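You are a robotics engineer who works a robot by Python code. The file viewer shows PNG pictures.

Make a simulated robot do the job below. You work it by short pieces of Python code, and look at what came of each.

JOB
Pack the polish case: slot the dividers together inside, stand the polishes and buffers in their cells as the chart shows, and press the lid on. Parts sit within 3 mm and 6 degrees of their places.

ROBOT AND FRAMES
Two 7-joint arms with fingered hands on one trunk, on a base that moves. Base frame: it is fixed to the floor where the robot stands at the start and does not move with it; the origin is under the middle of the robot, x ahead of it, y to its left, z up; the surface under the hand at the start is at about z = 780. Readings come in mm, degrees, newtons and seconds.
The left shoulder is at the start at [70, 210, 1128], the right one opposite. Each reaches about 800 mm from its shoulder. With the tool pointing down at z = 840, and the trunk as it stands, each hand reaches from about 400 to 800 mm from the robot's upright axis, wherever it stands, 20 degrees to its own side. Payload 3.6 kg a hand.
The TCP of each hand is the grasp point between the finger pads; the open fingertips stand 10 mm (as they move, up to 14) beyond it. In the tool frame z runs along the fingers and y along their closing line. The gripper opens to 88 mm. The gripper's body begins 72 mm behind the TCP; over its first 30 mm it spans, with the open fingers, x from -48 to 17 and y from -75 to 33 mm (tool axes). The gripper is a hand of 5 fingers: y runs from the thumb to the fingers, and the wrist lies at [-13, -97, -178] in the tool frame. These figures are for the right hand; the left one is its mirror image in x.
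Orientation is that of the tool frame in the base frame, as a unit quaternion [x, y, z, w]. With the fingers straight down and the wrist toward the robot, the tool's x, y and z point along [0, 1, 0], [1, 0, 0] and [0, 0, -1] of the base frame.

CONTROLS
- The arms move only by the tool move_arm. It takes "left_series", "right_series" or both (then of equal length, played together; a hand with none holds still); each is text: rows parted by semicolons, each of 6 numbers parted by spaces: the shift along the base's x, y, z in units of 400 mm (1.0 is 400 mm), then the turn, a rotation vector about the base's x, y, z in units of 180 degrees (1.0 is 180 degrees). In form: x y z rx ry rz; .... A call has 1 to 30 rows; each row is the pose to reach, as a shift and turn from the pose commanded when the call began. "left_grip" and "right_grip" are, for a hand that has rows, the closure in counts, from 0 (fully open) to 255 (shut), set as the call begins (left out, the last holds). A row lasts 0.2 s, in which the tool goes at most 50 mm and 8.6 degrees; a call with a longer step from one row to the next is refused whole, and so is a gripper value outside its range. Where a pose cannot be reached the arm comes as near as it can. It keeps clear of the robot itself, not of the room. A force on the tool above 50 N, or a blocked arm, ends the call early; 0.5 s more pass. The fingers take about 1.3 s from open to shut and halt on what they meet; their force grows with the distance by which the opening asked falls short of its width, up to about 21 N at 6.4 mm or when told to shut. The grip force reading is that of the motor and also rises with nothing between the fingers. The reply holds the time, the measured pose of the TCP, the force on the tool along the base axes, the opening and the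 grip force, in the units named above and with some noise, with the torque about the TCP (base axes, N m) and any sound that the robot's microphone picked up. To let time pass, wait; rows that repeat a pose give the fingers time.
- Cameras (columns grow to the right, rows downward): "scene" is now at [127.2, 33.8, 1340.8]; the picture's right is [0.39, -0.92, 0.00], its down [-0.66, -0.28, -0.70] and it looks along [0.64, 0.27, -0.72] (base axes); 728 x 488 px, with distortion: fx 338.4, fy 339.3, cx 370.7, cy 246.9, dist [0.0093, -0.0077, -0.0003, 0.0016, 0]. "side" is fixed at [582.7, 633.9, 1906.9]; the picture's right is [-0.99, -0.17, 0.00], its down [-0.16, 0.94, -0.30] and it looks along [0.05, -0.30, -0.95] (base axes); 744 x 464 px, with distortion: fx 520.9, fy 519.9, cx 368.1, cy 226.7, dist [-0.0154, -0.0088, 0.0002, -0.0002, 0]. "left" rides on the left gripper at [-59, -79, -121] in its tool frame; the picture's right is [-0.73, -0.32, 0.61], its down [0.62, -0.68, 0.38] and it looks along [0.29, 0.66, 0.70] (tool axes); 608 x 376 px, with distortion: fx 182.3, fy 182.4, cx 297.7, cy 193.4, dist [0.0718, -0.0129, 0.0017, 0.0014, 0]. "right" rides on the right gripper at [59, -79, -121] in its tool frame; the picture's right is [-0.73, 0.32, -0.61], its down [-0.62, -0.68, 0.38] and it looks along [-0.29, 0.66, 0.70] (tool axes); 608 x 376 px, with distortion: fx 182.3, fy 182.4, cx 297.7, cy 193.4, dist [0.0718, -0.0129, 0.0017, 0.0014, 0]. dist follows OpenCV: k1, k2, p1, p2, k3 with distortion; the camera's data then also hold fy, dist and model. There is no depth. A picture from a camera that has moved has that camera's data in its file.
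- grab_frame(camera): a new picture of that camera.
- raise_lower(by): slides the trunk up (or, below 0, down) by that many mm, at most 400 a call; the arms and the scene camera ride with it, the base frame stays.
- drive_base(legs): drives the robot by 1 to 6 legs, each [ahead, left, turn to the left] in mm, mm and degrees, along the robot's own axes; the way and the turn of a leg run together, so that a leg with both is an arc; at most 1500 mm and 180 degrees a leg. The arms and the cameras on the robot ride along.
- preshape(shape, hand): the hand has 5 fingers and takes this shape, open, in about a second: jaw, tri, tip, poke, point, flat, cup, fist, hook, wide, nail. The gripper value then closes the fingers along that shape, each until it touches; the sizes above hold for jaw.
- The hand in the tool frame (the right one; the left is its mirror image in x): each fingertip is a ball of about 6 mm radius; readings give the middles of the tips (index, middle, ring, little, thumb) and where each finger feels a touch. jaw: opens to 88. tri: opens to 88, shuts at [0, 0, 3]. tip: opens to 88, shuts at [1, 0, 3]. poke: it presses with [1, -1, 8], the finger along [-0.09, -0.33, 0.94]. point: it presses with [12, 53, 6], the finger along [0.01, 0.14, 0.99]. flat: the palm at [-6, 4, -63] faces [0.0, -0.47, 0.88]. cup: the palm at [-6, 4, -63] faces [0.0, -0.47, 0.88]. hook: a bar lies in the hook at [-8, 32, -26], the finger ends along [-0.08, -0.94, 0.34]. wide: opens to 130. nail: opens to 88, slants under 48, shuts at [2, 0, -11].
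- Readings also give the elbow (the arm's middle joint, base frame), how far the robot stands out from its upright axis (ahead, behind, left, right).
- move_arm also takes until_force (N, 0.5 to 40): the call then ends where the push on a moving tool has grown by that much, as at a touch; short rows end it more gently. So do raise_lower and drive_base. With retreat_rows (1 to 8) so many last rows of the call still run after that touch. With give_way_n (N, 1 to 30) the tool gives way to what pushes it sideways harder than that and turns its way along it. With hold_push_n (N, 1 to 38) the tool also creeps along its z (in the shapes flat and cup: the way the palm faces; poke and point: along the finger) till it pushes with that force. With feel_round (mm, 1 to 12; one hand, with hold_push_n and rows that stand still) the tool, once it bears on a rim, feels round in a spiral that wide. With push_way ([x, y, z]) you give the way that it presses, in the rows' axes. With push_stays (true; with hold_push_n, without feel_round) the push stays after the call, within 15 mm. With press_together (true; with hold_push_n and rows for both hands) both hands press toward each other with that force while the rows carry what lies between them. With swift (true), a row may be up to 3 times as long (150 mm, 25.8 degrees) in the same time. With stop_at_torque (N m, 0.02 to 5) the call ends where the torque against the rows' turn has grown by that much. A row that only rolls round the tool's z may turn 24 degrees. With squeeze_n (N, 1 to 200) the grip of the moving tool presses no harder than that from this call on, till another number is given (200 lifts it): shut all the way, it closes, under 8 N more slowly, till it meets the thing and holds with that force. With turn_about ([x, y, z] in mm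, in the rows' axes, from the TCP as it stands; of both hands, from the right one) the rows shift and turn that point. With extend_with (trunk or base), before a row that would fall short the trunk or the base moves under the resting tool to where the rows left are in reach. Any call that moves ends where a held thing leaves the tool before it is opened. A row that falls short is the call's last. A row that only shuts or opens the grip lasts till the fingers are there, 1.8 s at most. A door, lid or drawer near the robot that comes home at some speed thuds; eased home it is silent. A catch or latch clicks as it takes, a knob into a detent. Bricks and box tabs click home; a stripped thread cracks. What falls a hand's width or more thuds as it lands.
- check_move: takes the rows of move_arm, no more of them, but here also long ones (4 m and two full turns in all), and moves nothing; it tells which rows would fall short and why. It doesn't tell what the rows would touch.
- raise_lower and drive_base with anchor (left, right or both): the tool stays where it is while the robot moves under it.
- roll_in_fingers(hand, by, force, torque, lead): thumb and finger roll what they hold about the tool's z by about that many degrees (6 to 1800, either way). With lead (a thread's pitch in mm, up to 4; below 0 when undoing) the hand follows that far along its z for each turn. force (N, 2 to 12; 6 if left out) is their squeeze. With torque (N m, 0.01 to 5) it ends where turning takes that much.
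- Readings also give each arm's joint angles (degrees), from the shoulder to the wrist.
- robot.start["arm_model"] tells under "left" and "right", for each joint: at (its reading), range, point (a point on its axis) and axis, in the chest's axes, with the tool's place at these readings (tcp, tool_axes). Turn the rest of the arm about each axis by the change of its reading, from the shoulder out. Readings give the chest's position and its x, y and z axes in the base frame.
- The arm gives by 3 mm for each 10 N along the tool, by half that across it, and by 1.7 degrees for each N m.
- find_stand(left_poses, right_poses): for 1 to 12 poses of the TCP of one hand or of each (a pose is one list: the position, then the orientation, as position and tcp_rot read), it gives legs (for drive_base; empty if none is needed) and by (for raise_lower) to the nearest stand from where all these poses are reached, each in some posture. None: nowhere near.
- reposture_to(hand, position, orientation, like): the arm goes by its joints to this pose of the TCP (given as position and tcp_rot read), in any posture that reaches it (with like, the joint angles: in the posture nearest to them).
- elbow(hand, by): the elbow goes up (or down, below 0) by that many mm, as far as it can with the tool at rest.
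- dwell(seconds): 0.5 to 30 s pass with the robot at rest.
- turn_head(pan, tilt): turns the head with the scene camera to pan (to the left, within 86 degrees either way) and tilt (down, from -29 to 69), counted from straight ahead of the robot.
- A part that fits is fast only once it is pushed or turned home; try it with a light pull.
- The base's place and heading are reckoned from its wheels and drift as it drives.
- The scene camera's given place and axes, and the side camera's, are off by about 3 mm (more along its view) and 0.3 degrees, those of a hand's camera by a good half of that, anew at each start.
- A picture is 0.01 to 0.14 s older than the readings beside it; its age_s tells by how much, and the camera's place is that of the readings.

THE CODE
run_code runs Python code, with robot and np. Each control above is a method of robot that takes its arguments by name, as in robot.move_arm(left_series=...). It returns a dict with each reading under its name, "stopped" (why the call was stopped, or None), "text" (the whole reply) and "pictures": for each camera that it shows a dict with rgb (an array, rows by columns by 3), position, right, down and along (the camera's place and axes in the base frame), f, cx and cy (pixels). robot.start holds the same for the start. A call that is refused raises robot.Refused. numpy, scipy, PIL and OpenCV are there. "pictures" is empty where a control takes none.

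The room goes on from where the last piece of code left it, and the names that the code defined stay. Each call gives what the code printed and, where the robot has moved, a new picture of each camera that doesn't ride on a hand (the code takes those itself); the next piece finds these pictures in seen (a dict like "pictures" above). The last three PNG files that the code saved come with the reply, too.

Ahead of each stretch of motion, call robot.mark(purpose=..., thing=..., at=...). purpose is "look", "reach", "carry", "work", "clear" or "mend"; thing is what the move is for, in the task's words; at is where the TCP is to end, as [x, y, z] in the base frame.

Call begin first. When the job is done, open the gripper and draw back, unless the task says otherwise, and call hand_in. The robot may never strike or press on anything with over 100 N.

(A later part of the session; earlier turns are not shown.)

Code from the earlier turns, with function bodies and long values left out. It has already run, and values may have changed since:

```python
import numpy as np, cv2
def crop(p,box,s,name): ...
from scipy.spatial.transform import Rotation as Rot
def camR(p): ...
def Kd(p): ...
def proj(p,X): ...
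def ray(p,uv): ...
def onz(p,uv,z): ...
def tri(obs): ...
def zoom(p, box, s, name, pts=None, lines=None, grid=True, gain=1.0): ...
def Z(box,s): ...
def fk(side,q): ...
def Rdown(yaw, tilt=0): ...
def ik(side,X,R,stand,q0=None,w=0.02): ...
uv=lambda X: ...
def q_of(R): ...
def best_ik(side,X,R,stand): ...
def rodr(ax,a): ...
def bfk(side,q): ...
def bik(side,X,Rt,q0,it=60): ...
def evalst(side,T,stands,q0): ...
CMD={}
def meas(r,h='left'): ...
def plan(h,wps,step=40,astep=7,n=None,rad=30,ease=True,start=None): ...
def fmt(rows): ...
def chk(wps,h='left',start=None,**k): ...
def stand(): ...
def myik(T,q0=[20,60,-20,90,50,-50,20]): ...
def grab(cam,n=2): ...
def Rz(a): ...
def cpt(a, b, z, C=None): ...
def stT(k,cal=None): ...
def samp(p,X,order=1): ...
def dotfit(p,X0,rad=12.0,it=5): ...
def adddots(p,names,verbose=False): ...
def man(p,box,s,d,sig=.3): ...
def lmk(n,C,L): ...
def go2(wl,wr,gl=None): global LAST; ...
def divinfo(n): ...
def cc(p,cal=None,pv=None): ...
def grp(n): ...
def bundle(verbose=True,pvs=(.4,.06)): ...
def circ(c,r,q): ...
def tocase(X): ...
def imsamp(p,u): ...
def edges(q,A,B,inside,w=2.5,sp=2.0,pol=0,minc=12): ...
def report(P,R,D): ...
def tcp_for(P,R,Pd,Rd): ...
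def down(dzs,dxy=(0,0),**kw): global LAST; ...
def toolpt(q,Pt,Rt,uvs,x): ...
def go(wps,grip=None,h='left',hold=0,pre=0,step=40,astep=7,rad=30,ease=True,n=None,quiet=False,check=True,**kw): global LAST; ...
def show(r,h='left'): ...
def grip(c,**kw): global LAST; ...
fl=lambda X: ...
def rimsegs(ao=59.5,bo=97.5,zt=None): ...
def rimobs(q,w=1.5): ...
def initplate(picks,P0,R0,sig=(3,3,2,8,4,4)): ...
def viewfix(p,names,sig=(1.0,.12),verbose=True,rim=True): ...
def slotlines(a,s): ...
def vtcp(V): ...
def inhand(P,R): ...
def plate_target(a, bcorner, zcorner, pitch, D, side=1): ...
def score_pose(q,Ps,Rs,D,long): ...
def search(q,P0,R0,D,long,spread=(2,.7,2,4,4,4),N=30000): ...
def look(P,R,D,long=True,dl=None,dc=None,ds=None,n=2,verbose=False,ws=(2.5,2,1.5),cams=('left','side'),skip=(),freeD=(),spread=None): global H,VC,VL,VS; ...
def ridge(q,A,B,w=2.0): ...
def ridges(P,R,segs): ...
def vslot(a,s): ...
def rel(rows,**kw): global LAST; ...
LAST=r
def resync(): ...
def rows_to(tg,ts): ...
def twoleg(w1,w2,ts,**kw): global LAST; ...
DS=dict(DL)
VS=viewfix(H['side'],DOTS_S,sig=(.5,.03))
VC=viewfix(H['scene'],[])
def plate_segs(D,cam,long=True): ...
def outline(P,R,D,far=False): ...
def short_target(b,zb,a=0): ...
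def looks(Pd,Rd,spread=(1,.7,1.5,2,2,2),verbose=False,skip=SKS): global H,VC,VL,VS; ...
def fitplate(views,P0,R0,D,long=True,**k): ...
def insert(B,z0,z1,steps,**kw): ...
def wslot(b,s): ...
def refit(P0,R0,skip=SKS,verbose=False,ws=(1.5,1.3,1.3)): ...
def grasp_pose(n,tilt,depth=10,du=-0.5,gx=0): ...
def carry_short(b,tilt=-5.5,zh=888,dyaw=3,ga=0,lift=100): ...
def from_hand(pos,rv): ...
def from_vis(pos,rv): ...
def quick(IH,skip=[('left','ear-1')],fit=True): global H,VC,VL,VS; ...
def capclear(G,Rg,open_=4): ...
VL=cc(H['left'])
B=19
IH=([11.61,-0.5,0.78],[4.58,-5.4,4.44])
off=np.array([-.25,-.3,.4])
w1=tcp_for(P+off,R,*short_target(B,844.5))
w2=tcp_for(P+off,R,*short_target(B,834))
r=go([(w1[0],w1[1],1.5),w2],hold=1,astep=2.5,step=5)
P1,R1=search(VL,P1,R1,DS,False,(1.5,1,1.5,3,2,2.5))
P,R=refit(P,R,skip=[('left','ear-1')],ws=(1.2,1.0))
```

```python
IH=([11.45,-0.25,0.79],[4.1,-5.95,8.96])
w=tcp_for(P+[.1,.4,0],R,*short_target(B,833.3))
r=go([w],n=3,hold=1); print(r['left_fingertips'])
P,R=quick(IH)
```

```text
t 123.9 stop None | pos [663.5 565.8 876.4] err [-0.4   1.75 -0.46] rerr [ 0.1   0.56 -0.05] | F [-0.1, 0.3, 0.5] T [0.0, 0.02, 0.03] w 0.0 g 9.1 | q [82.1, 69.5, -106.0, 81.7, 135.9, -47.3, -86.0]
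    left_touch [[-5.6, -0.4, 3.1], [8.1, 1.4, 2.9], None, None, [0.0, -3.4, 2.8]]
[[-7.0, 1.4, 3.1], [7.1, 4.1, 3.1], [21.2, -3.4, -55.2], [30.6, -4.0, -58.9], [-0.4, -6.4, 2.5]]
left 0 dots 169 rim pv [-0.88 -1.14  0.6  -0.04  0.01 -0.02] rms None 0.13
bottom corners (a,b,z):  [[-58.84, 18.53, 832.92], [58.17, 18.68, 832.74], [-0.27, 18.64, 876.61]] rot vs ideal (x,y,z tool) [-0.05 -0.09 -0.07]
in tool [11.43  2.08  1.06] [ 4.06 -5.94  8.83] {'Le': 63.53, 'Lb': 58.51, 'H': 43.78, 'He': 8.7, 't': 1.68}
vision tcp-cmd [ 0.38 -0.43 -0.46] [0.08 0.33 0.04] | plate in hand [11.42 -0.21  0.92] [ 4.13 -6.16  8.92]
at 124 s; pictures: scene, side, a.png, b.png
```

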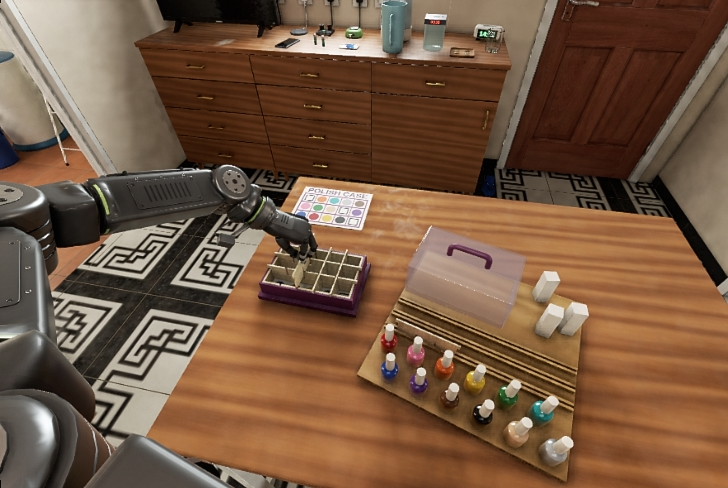

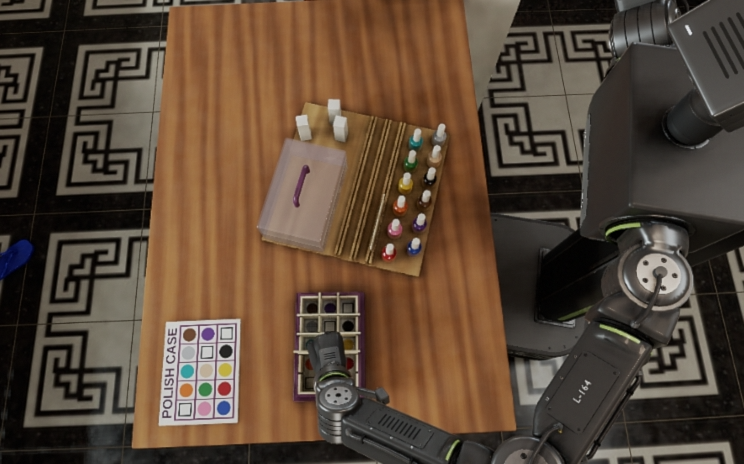

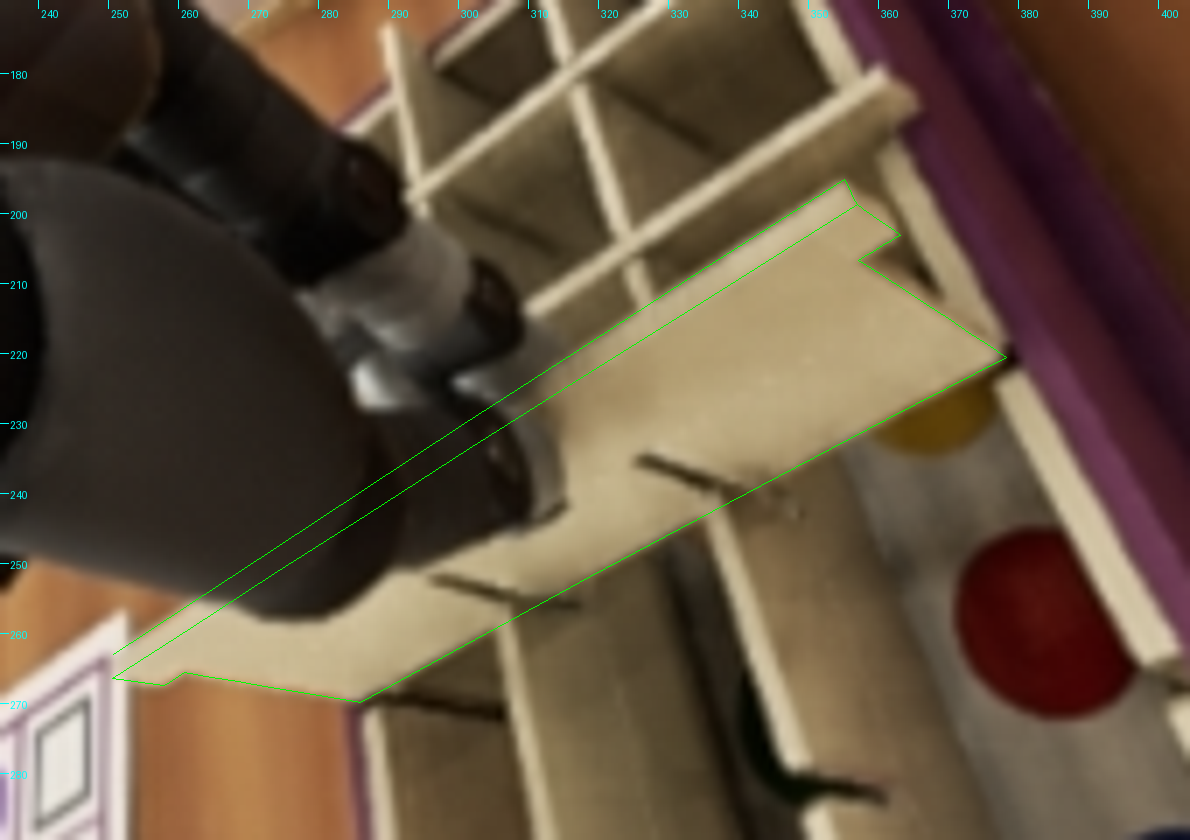

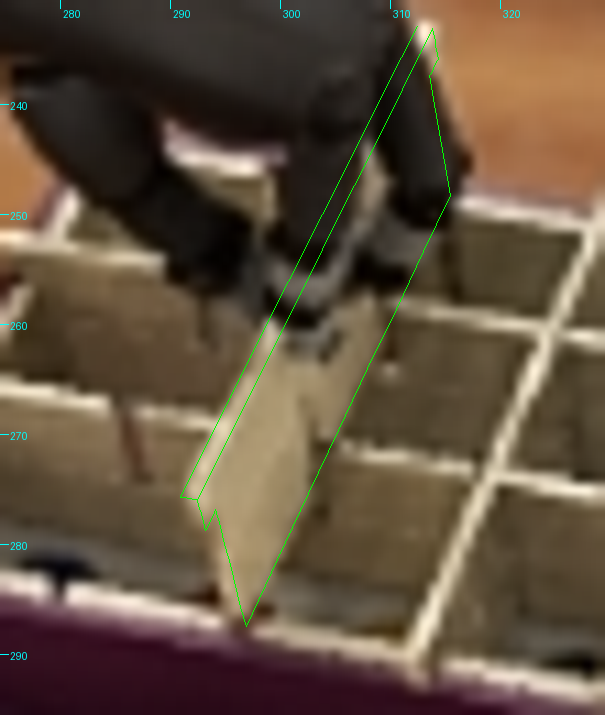

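```python
IH=([11.42,-0.21,0.92],[4.13,-6.16,8.92])
r=rel([(.3,.3,d) for d in (1,3,5,7,9)],until_force=2.5)
P,R=quick(IH)
```

```text
t 125.6 stop stopped in row 5 (left hand): the force on the tool changed by as much as was asked; the commanded pose now lies on the row's line, as far along as the tool got | pos [663.1 565.  869.8] err [-1.04  0.6   1.94] rerr [ 0.1   0.56 -0.05] | F [-2.3, -0.5, 0.5] T [0.0, 0.0, 0.03] w 0.0 g 9.3 | q [80.9, 69.0, -105.6, 81.0, 136.4, -46.9, -86.9]
    left_touch [[-7.8, -1.8, 3.0], [8.8, 1.2, 3.2], None, None, [-0.5, -2.0, 3.2]]
    stopped in row 5 (left hand) the force on the tool changed by as much as was asked; the commanded pose now lies on the row's line, as far along as the tool got
    tips [[-7.6, 2.2, 3.6], [7.7, 4.5, 4.1]] [-0.4, -6.4, 2.5]
left 0 dots 168 rim pv [-1.62 -0.59  0.4  -0.01  0.01  0.04] rms None 0.12
bottom corners (a,b,z):  [[-57.65, 18.93, 824.41], [59.19, 18.93, 830.75], [-1.6, 18.82, 871.29]] rot vs ideal (x,y,z tool) [ 0.15  3.1  -0.  ]
in tool [10.91  1.19 -0.36] [ 4.01 -2.74  9.02] {'Le': 63.53, 'Lb': 58.51, 'H': 43.78, 'He': 8.7, 't': 1.68}
vision tcp-cmd [-0.35 -0.73  0.28] [0.11 0.39 0.01] | plate in hand [10.68 -0.3  -0.18] [ 4.03 -2.91  9.08]
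at 126 s; pictures: scene, side, a.png, b.png
```

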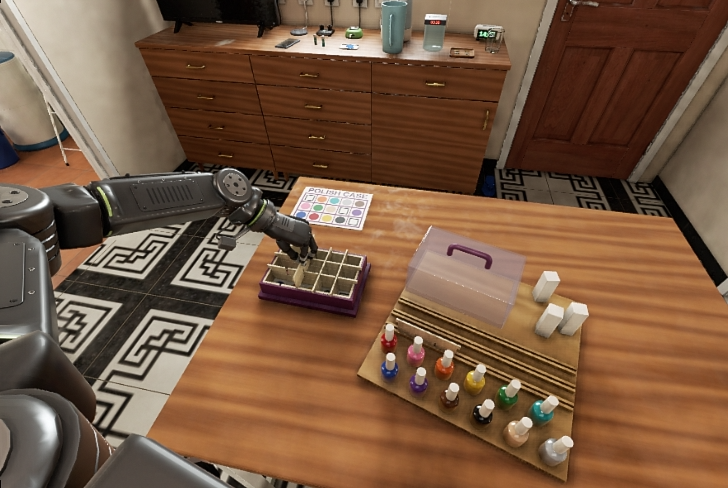

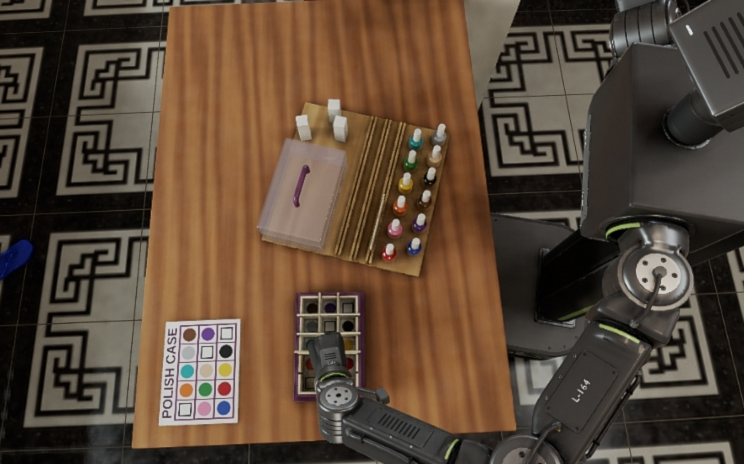

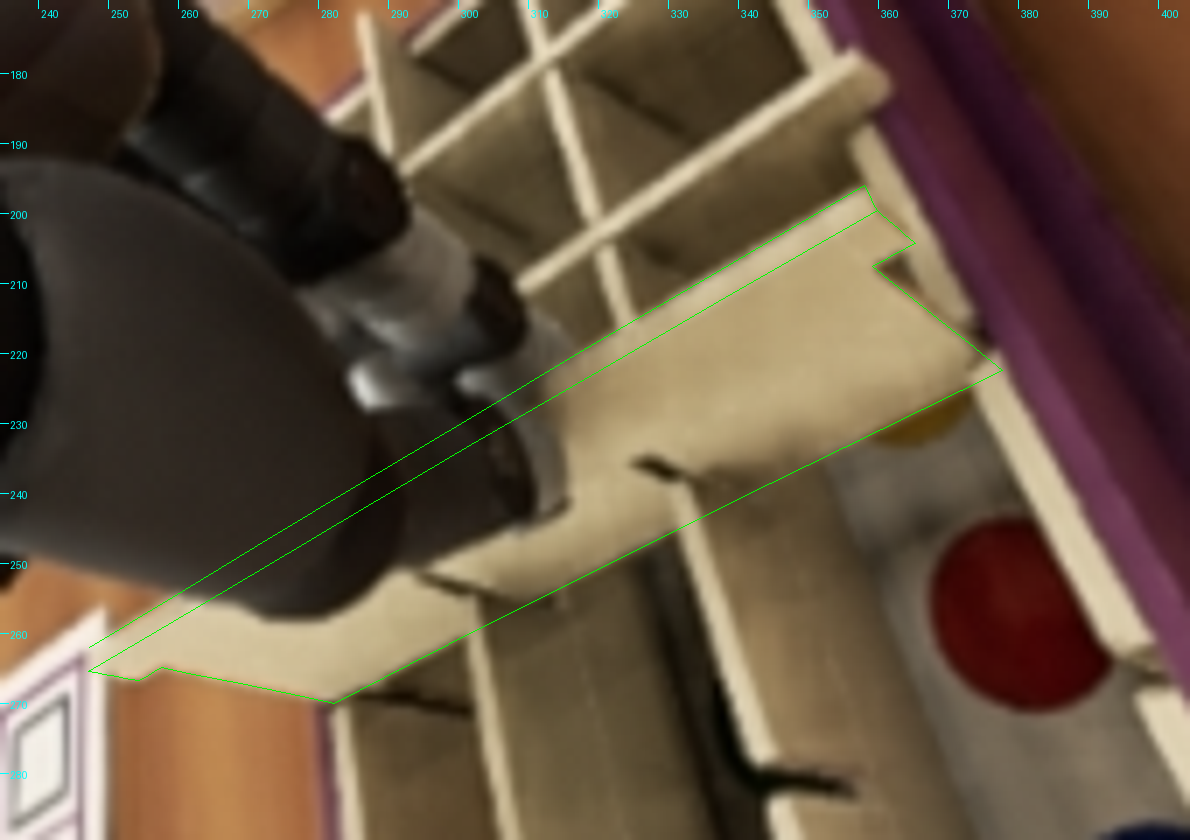

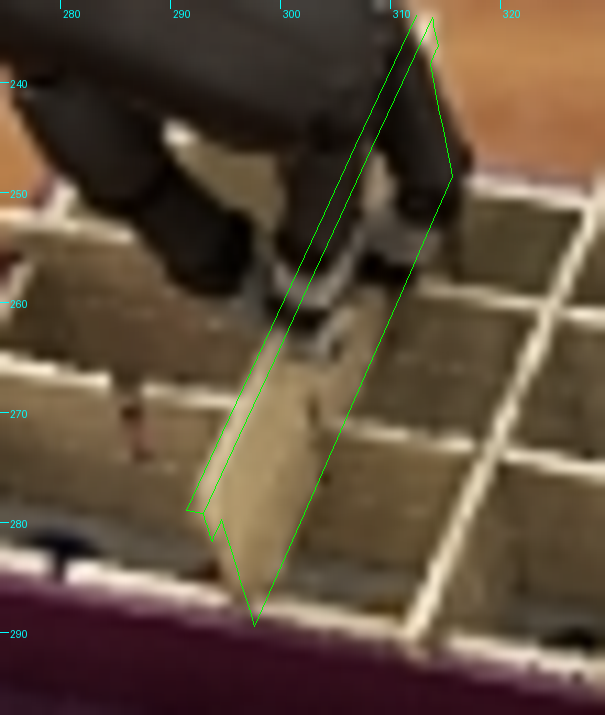

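```python
def slotlines(b,s,w=1.85):
    return [[cpt(s*55.5,b-w,800),cpt(s*55.5,b-w,831.2),cpt(s*59.5,b-w,831.2),cpt(s*59.5,b+w,831.2),cpt(s*55.5,b+w,831.2),cpt(s*55.5,b+w,800)]]
zoom(VL,(268,252,318,312),18,'a.png',lines=outline(P,R,DS)+slotlines(19,1)+slotlines(57,1),gain=1.3)
zoom(VL,(268,252,318,312),18,'b.png',gain=1.3)
# profile across the far slot on the wall face
from scipy.ndimage import map_coordinates
g=VL['rgb'].astype(float).mean(2)
for b0 in (19,57):
  for z in (826,820,812,805):
    bs=np.arange(b0-6,b0+6.01,.5); U=proj(VL,np.array([cpt(55.5,b,z) for b in bs])); v=map_coordinates(g,[U[:,1],U[:,0]],order=1)
    print(b0,z,v.round().astype(int))
```

```text
19 826 [171 170 168 166 164 162 159 157 155 148 141 118  91  68  46  35  45  53  58  63  64  65  67  70  71]
19 820 [162 161 159 151 142 116  89  69  52  41  36  31  23  15  21  30  44  60  71  72  72  70  68  68  67]
19 812 [67 59 53 55 56 56 55 54 51 48 46 43 34 24 23 29 37 49 61 61 62 62 61 60 60]
19 805 [61 62 62 63 63 62 61 59 54 49 44 38 33 27 21 31 40 48 56 61 61 62 61 61 62]
57 826 [85 84 83 82 81 80 77 69 56 42 28 14  6  4 18 35 59 74 83 84 84 84 83 81 81]
57 820 [73 73 72 72 72 71 70 64 56 42 29 14  7  4 15 30 50 64 72 72 71 71 71 71 71]
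57 812 [69 69 69 70 70 70 70 64 57 45 32 16  8  3 14 27 45 59 68 70 69 69 68 68 68]
57 805 [66 67 68 68 68 68 67 63 56 48 35 18 10  4 14 26 44 57 66 68 68 68 67 67 66]
at 126 s; pictures: a.png, b.png
```

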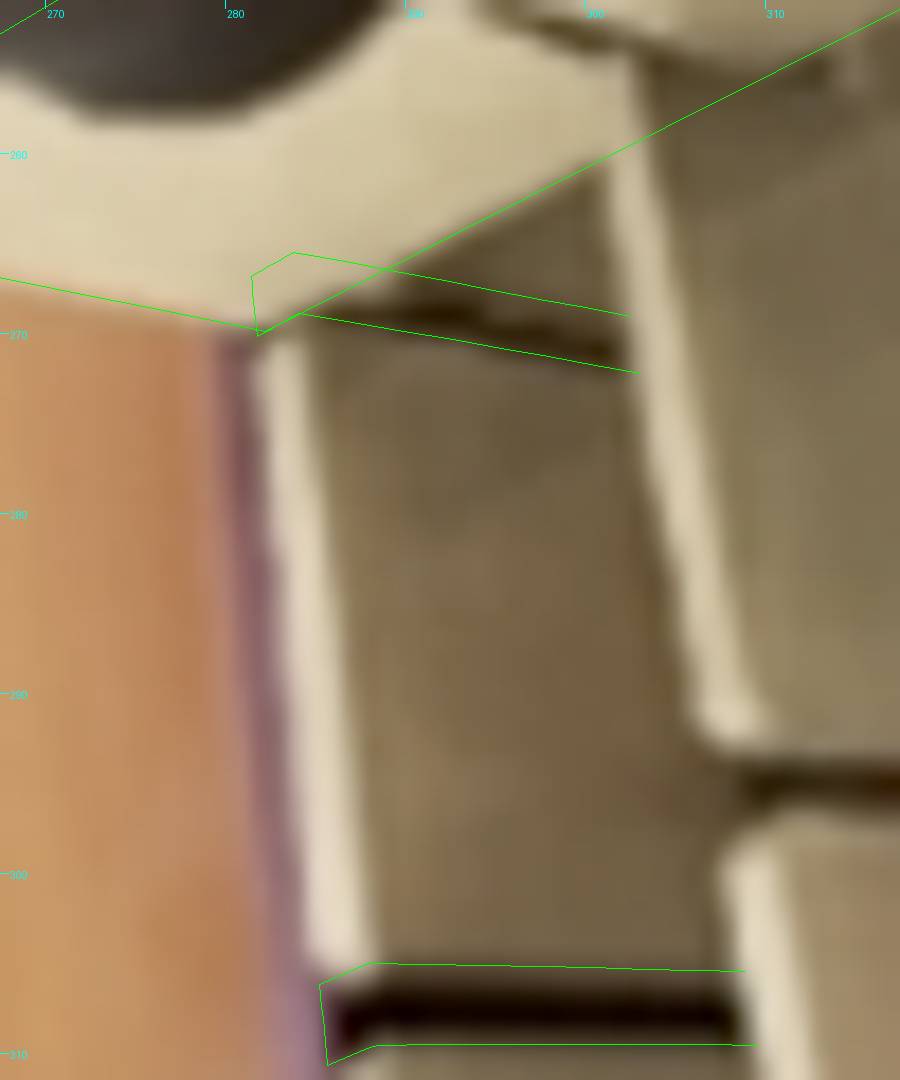

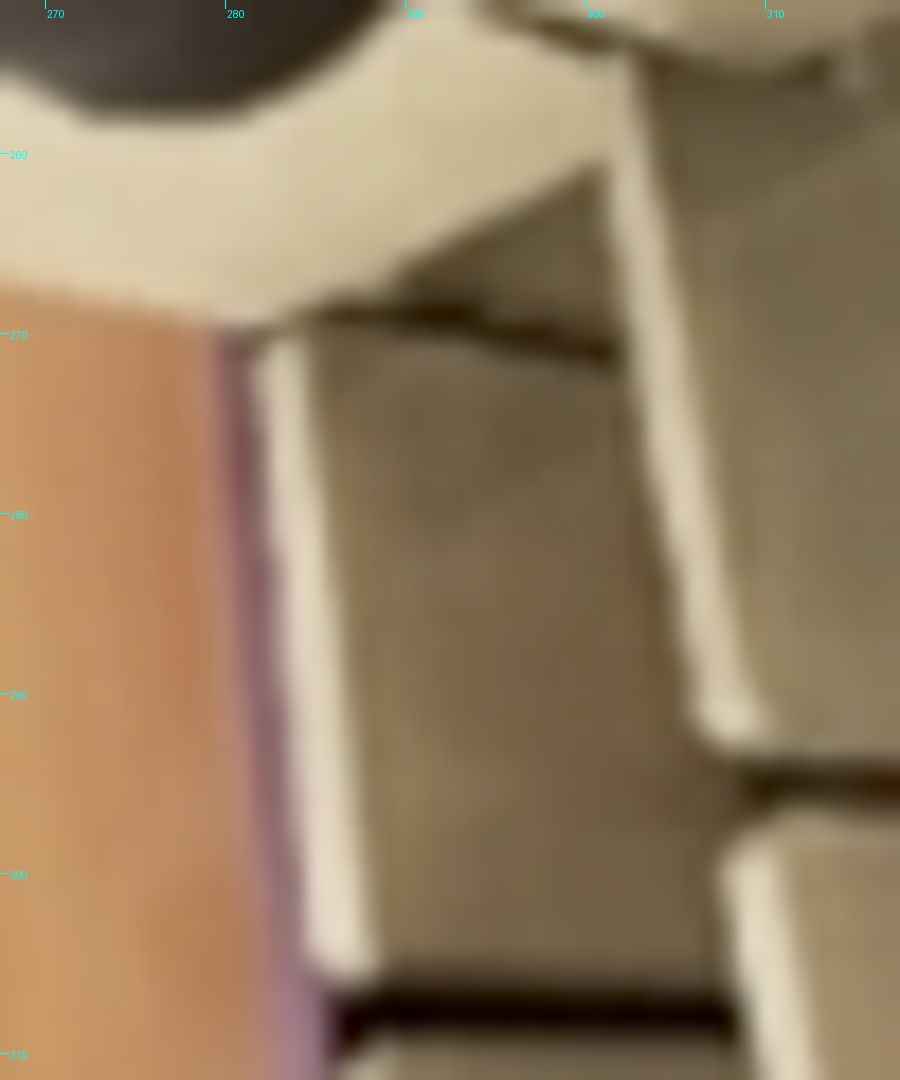

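```python
def corner_pose(near,far,tilt=0):
    N=cpt(*near); F=cpt(*far); x=(F-N)/np.linalg.norm(F-N); z=np.array([0,0,-1.]); z=z-x*(x@z); z/=np.linalg.norm(z)
    Rd=np.c_[x,np.cross(z,x),z]@Rot.from_euler('x',tilt,degrees=True).as_matrix()
    return (N+F)/2-Rd[:,2]*DS['H'],Rd
IH=([10.68,-0.3,-0.18],[4.03,-2.91,9.08])
resync(); CMD['left']=(CMD['left'][0]+[.8,.4,0],CMD['left'][1])
print(CMD['left'][0]-vtcp(VL)[0])
w=tcp_for(P,R,*corner_pose((-58.7,19.1,829.3),(58.3,19.5,832.0)))
print(w[0]-CMD['left'][0],np.degrees(Rot.from_matrix(w[1]@CMD['left'][1].T).as_rotvec()))
robot.mark(purpose='mend',thing='short divider',at=fl(w[0]))
r=go([w],n=3,hold=1); print(r['left_fingertips'])
P,R=quick(IH)
```

```text
[-0.4  0.4  0. ]
[0.28 0.5  3.47] [-0.47  1.73  0.19]
t 126.5 stop None | pos [663.5 564.7 873.4] err [-0.17  0.13 -0.15] rerr [ 0.49  0.28 -0.11] | F [0.4, 0.6, 0.1] T [0.0, -0.01, 0.01] w 0.0 g 8.9 | q [81.6, 68.3, -105.5, 79.7, 136.2, -49.1, -85.4]
    left_touch [[-6.6, -0.7, 2.5], [9.6, 1.2, 2.8], None, None, [-0.4, -2.8, 2.5]]
[[-7.6, 2.2, 3.6], [7.7, 4.5, 4.1], [21.2, -3.4, -55.2], [30.6, -4.0, -58.9], [-0.4, -6.4, 2.5]]
left 0 dots 172 rim pv [-1.25 -0.74  2.49 -0.03 -0.02  0.05] rms None 0.13
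bottom corners (a,b,z):  [[-57.74, 19.25, 829.48], [59.26, 18.79, 830.46], [0.39, 18.91, 873.75]] rot vs ideal (x,y,z tool) [0.15 0.48 0.22]
in tool [12.52  0.93  0.55] [ 3.82 -3.67  9.25] {'Le': 63.53, 'Lb': 58.51, 'H': 43.78, 'He': 8.7, 't': 1.68}
vision tcp-cmd [ 1.57 -0.34 -0.21] [ 0.37  0.04 -0.04] | plate in hand [11.04 -0.06  0.36] [ 4.   -3.87  9.32]
at 127 s; pictures: scene, side, a.png, b.png
```

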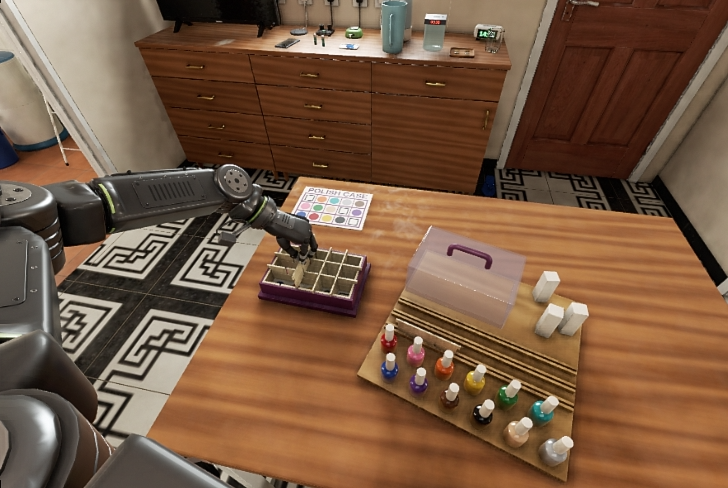

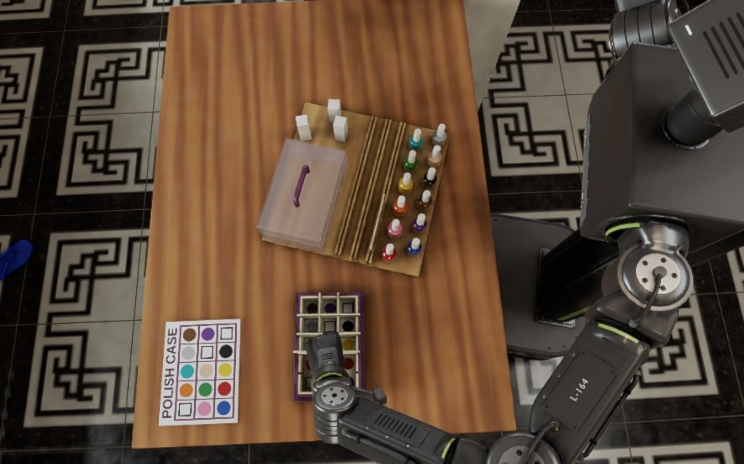

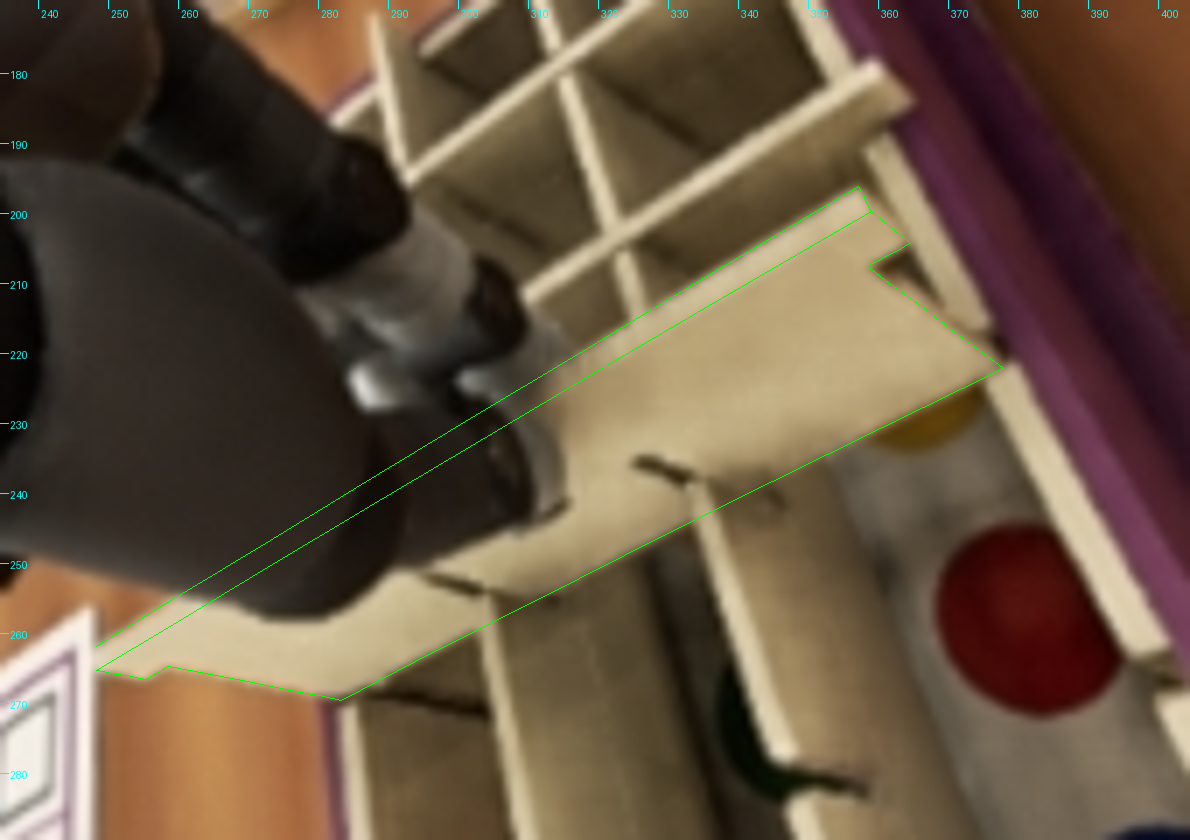

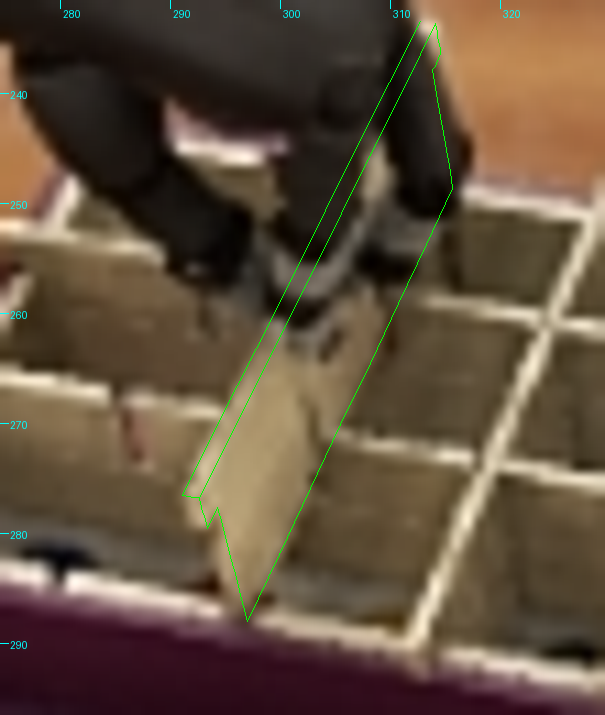

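```python
IH=([11.1,-0.06,0.5],[4.0,-4.3,9.32])
P1,R1=from_vis(*IH)
w=tcp_for(P1,R1,*corner_pose((-58.9,19.15,829.5),(58.1,19.6,832.3)))
print(w[0]-CMD['left'][0],np.degrees(Rot.from_matrix(w[1]@CMD['left'][1].T).as_rotvec()))
r=go([w],n=2,hold=1); print(r['left_fingertips'])
P,R=quick(IH)
```

```text
[-1.94  0.02  0.77] [ 0.12 -1.31  0.45]
t 127.3 stop None | pos [662.7 564.9 873.6] err [ 0.96  0.31 -0.72] rerr [0.19 0.42 0.06] | F [-0.8, 0.3, 0.4] T [0.01, -0.02, 0.05] w 0.0 g 9.4 | q [81.3, 69.5, -105.3, 81.5, 135.9, -47.4, -85.4]
    left_touch [[-6.3, -1.7, 3.0], [8.4, 1.7, 3.8], None, None, [-1.2, -2.2, 3.1]]
[[-7.6, 2.2, 3.6], [7.7, 4.5, 4.1], [21.2, -3.4, -55.2], [30.6, -4.0, -58.9], [-0.4, -6.4, 2.5]]
left 0 dots 166 rim pv [-0.88 -0.75  1.21 -0.08  0.01  0.12] rms None 0.13
bottom corners (a,b,z):  [[-60.1, 19.53, 830.95], [56.91, 18.9, 829.74], [-1.14, 19.41, 874.12]] rot vs ideal (x,y,z tool) [-0.25 -0.59  0.3 ]
in tool [11.77  0.78  0.55] [ 3.95 -5.89  9.88] {'Le': 63.53, 'Lb': 58.51, 'H': 43.78, 'He': 8.7, 't': 1.68}
vision tcp-cmd [ 1.75 -0.18 -0.38] [0.19 0.18 0.11] | plate in hand [11.17  0.04  0.82] [ 4.01 -6.12  9.91]
at 127 s; pictures: scene, side, a.png, b.png
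```

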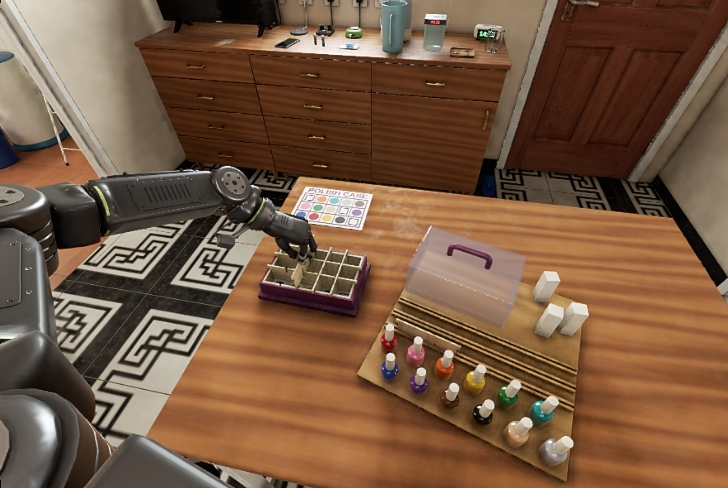

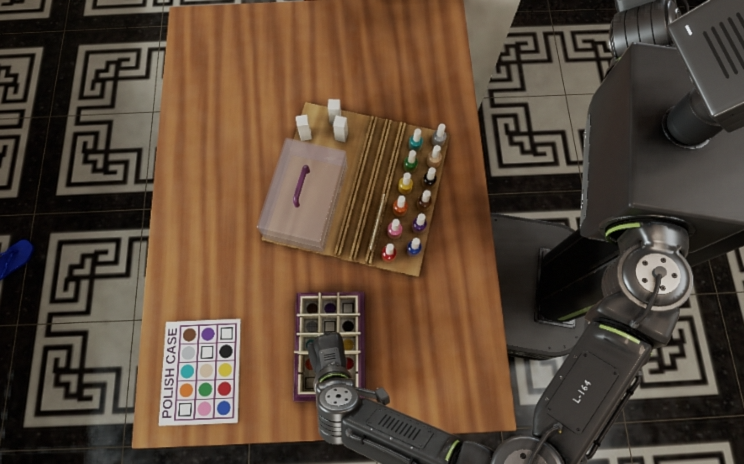

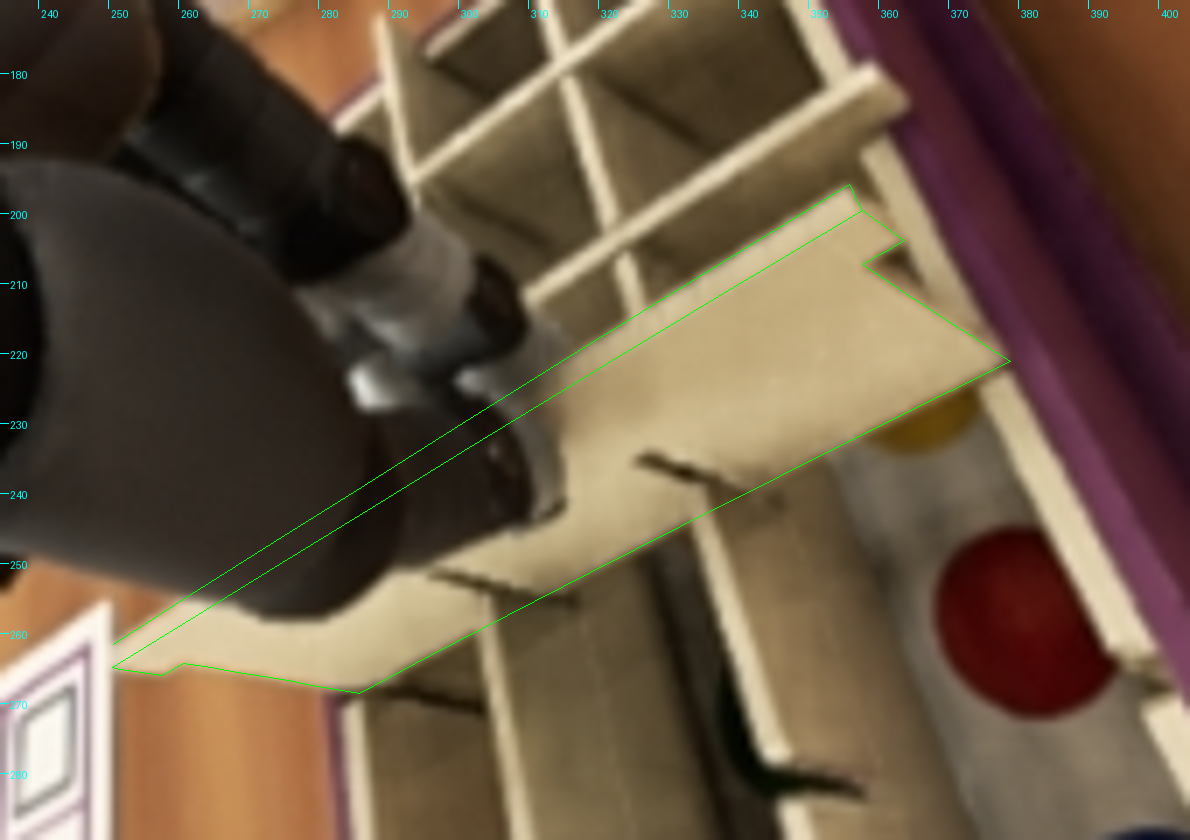

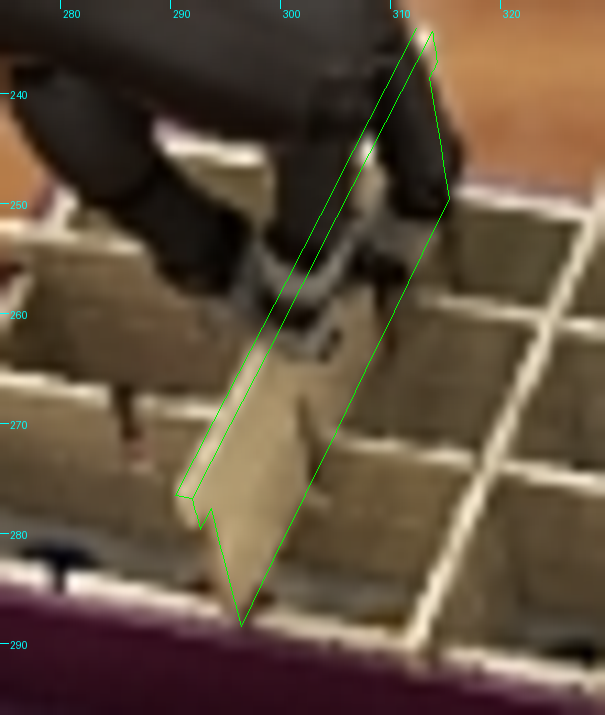

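```python
IH=([11.17,0.04,0.82],[4.01,-6.12,9.91])
w=tcp_for(P,R,*corner_pose((-58.3,19.2,830.6),(58.7,19.3,829.6)))
print(w[0]-CMD['left'][0],np.degrees(Rot.from_matrix(w[1]@CMD['left'][1].T).as_rotvec()))
r=go([w],n=2,hold=1); print(r['left_fingertips'])
P,R=quick(IH)
```

```text
[ 1.74  0.08 -0.27] [ 0.27 -0.05  0.35]
t 128.1 stop None | pos [664.1 565.7 873.8] err [ 0.62  1.03 -0.25] rerr [-0.02  0.03  0.2 ] | F [-0.2, -0.1, 0.4] T [-0.03, 0.01, -0.01] w 0.0 g 8.6 | q [81.2, 69.5, -105.3, 81.6, 135.6, -46.6, -85.2]
    left_touch [[-7.5, 0.1, 2.1], [7.8, 0.7, 3.5], None, None, [-0.8, -2.6, 2.7]]
[[-7.6, 2.2, 3.6], [6.8, 5.2, 3.8], [21.2, -3.4, -55.2], [30.6, -4.0, -58.9], [-0.4, -6.4, 2.5]]
left 0 dots 169 rim pv [-0.31 -1.99  0.81 -0.06 -0.01  0.01] rms None 0.13
bottom corners (a,b,z):  [[-58.72, 19.26, 829.88], [58.29, 19.73, 829.21], [0.04, 19.24, 873.33]] rot vs ideal (x,y,z tool) [ 0.33 -0.33 -0.23]
in tool [11.21  1.42  1.64] [ 4.57 -6.03  9.85] {'Le': 63.53, 'Lb': 58.51, 'H': 43.78, 'He': 8.7, 't': 1.68}
vision tcp-cmd [ 1.23  0.01 -0.64] [ 0.13 -0.16  0.25] | plate in hand [11.03  0.3   1.19] [ 4.48 -6.25  9.9 ]
at 128 s; pictures: scene, side, a.png, b.png
```

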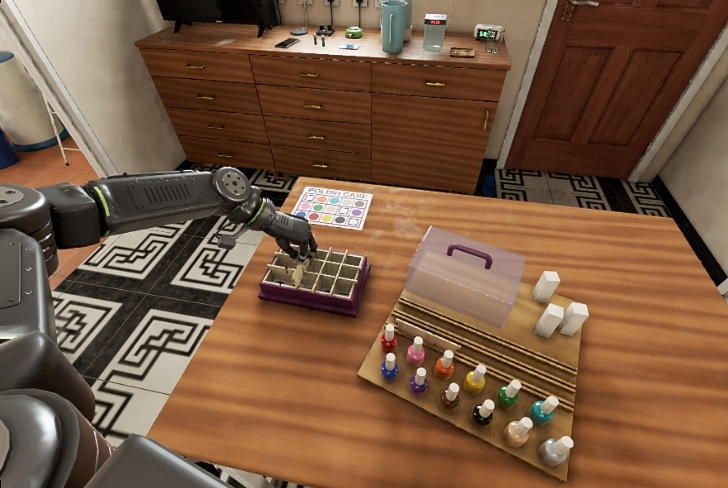

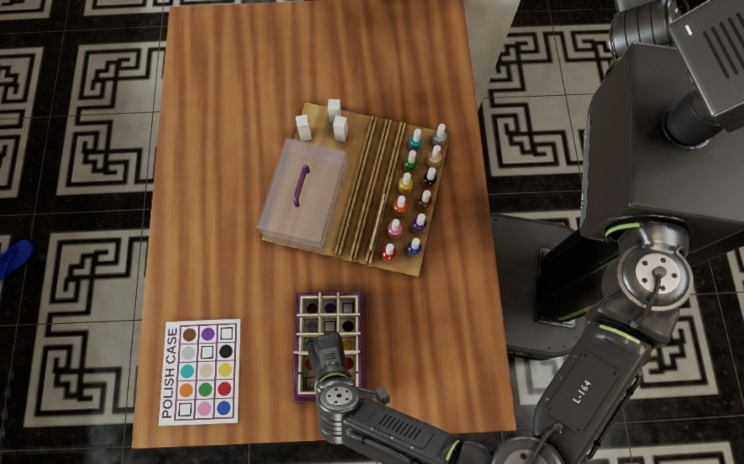

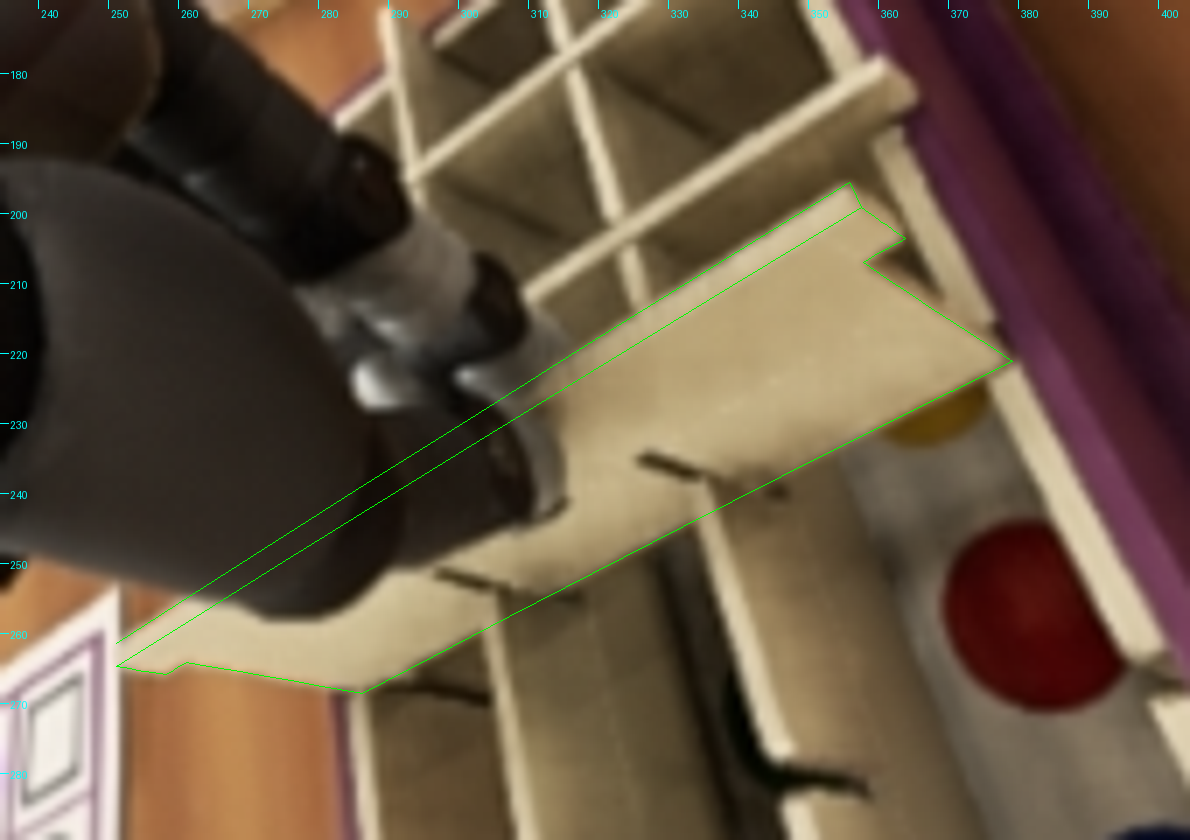

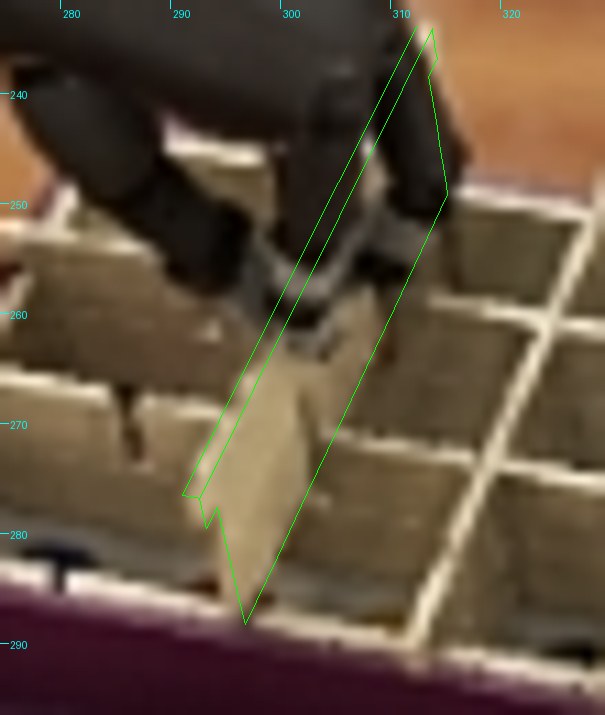

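```python
IH=([11.03,0.3,1.19],[4.48,-6.25,9.9])
robot.mark(purpose='carry',thing='short divider',at=fl(CMD['left'][0]-[0,0,20]))
r=rel([(.3,0,d) for d in (1.5,3.5,6,9,12,15,18,20)],until_force=2.5)
P,R=quick(IH)
```

```text
t 130.1 stop None | pos [664.5 565.1 854.1] err [0.73 0.38 0.05] rerr [0.09 0.05 0.2 ] | F [0.8, -0.2, -0.3] T [0.02, -0.01, 0.01] w 0.0 g 9.0 | q [77.9, 68.2, -104.4, 79.6, 137.2, -45.3, -88.0]
    left_touch [[-7.4, -1.0, 2.9], [7.7, 0.9, 3.9], None, None, [-1.0, -3.3, 3.6]]
    tips [[-7.6, 2.2, 3.6], [6.8, 5.2, 3.8]] [-0.4, -6.4, 2.5]
left 0 dots 166 rim pv [-1.93 -0.89  1.55 -0.01 -0.02  0.  ] rms None 0.12
bottom corners (a,b,z):  [[-58.44, 19.14, 810.83], [58.57, 19.86, 810.48], [0.19, 19.36, 854.44]] rot vs ideal (x,y,z tool) [ 0.18 -0.17 -0.35]
in tool [11.3   0.7   0.78] [ 4.3  -5.88  9.73] {'Le': 63.53, 'Lb': 58.51, 'H': 43.78, 'He': 8.7, 't': 1.68}
vision tcp-cmd [ 1.07 -0.04  0.15] [ 0.04 -0.2   0.23] | plate in hand [11.12  0.19  0.86] [ 4.42 -6.11  9.75]
at 130 s; pictures: scene, side, a.png, b.png
```

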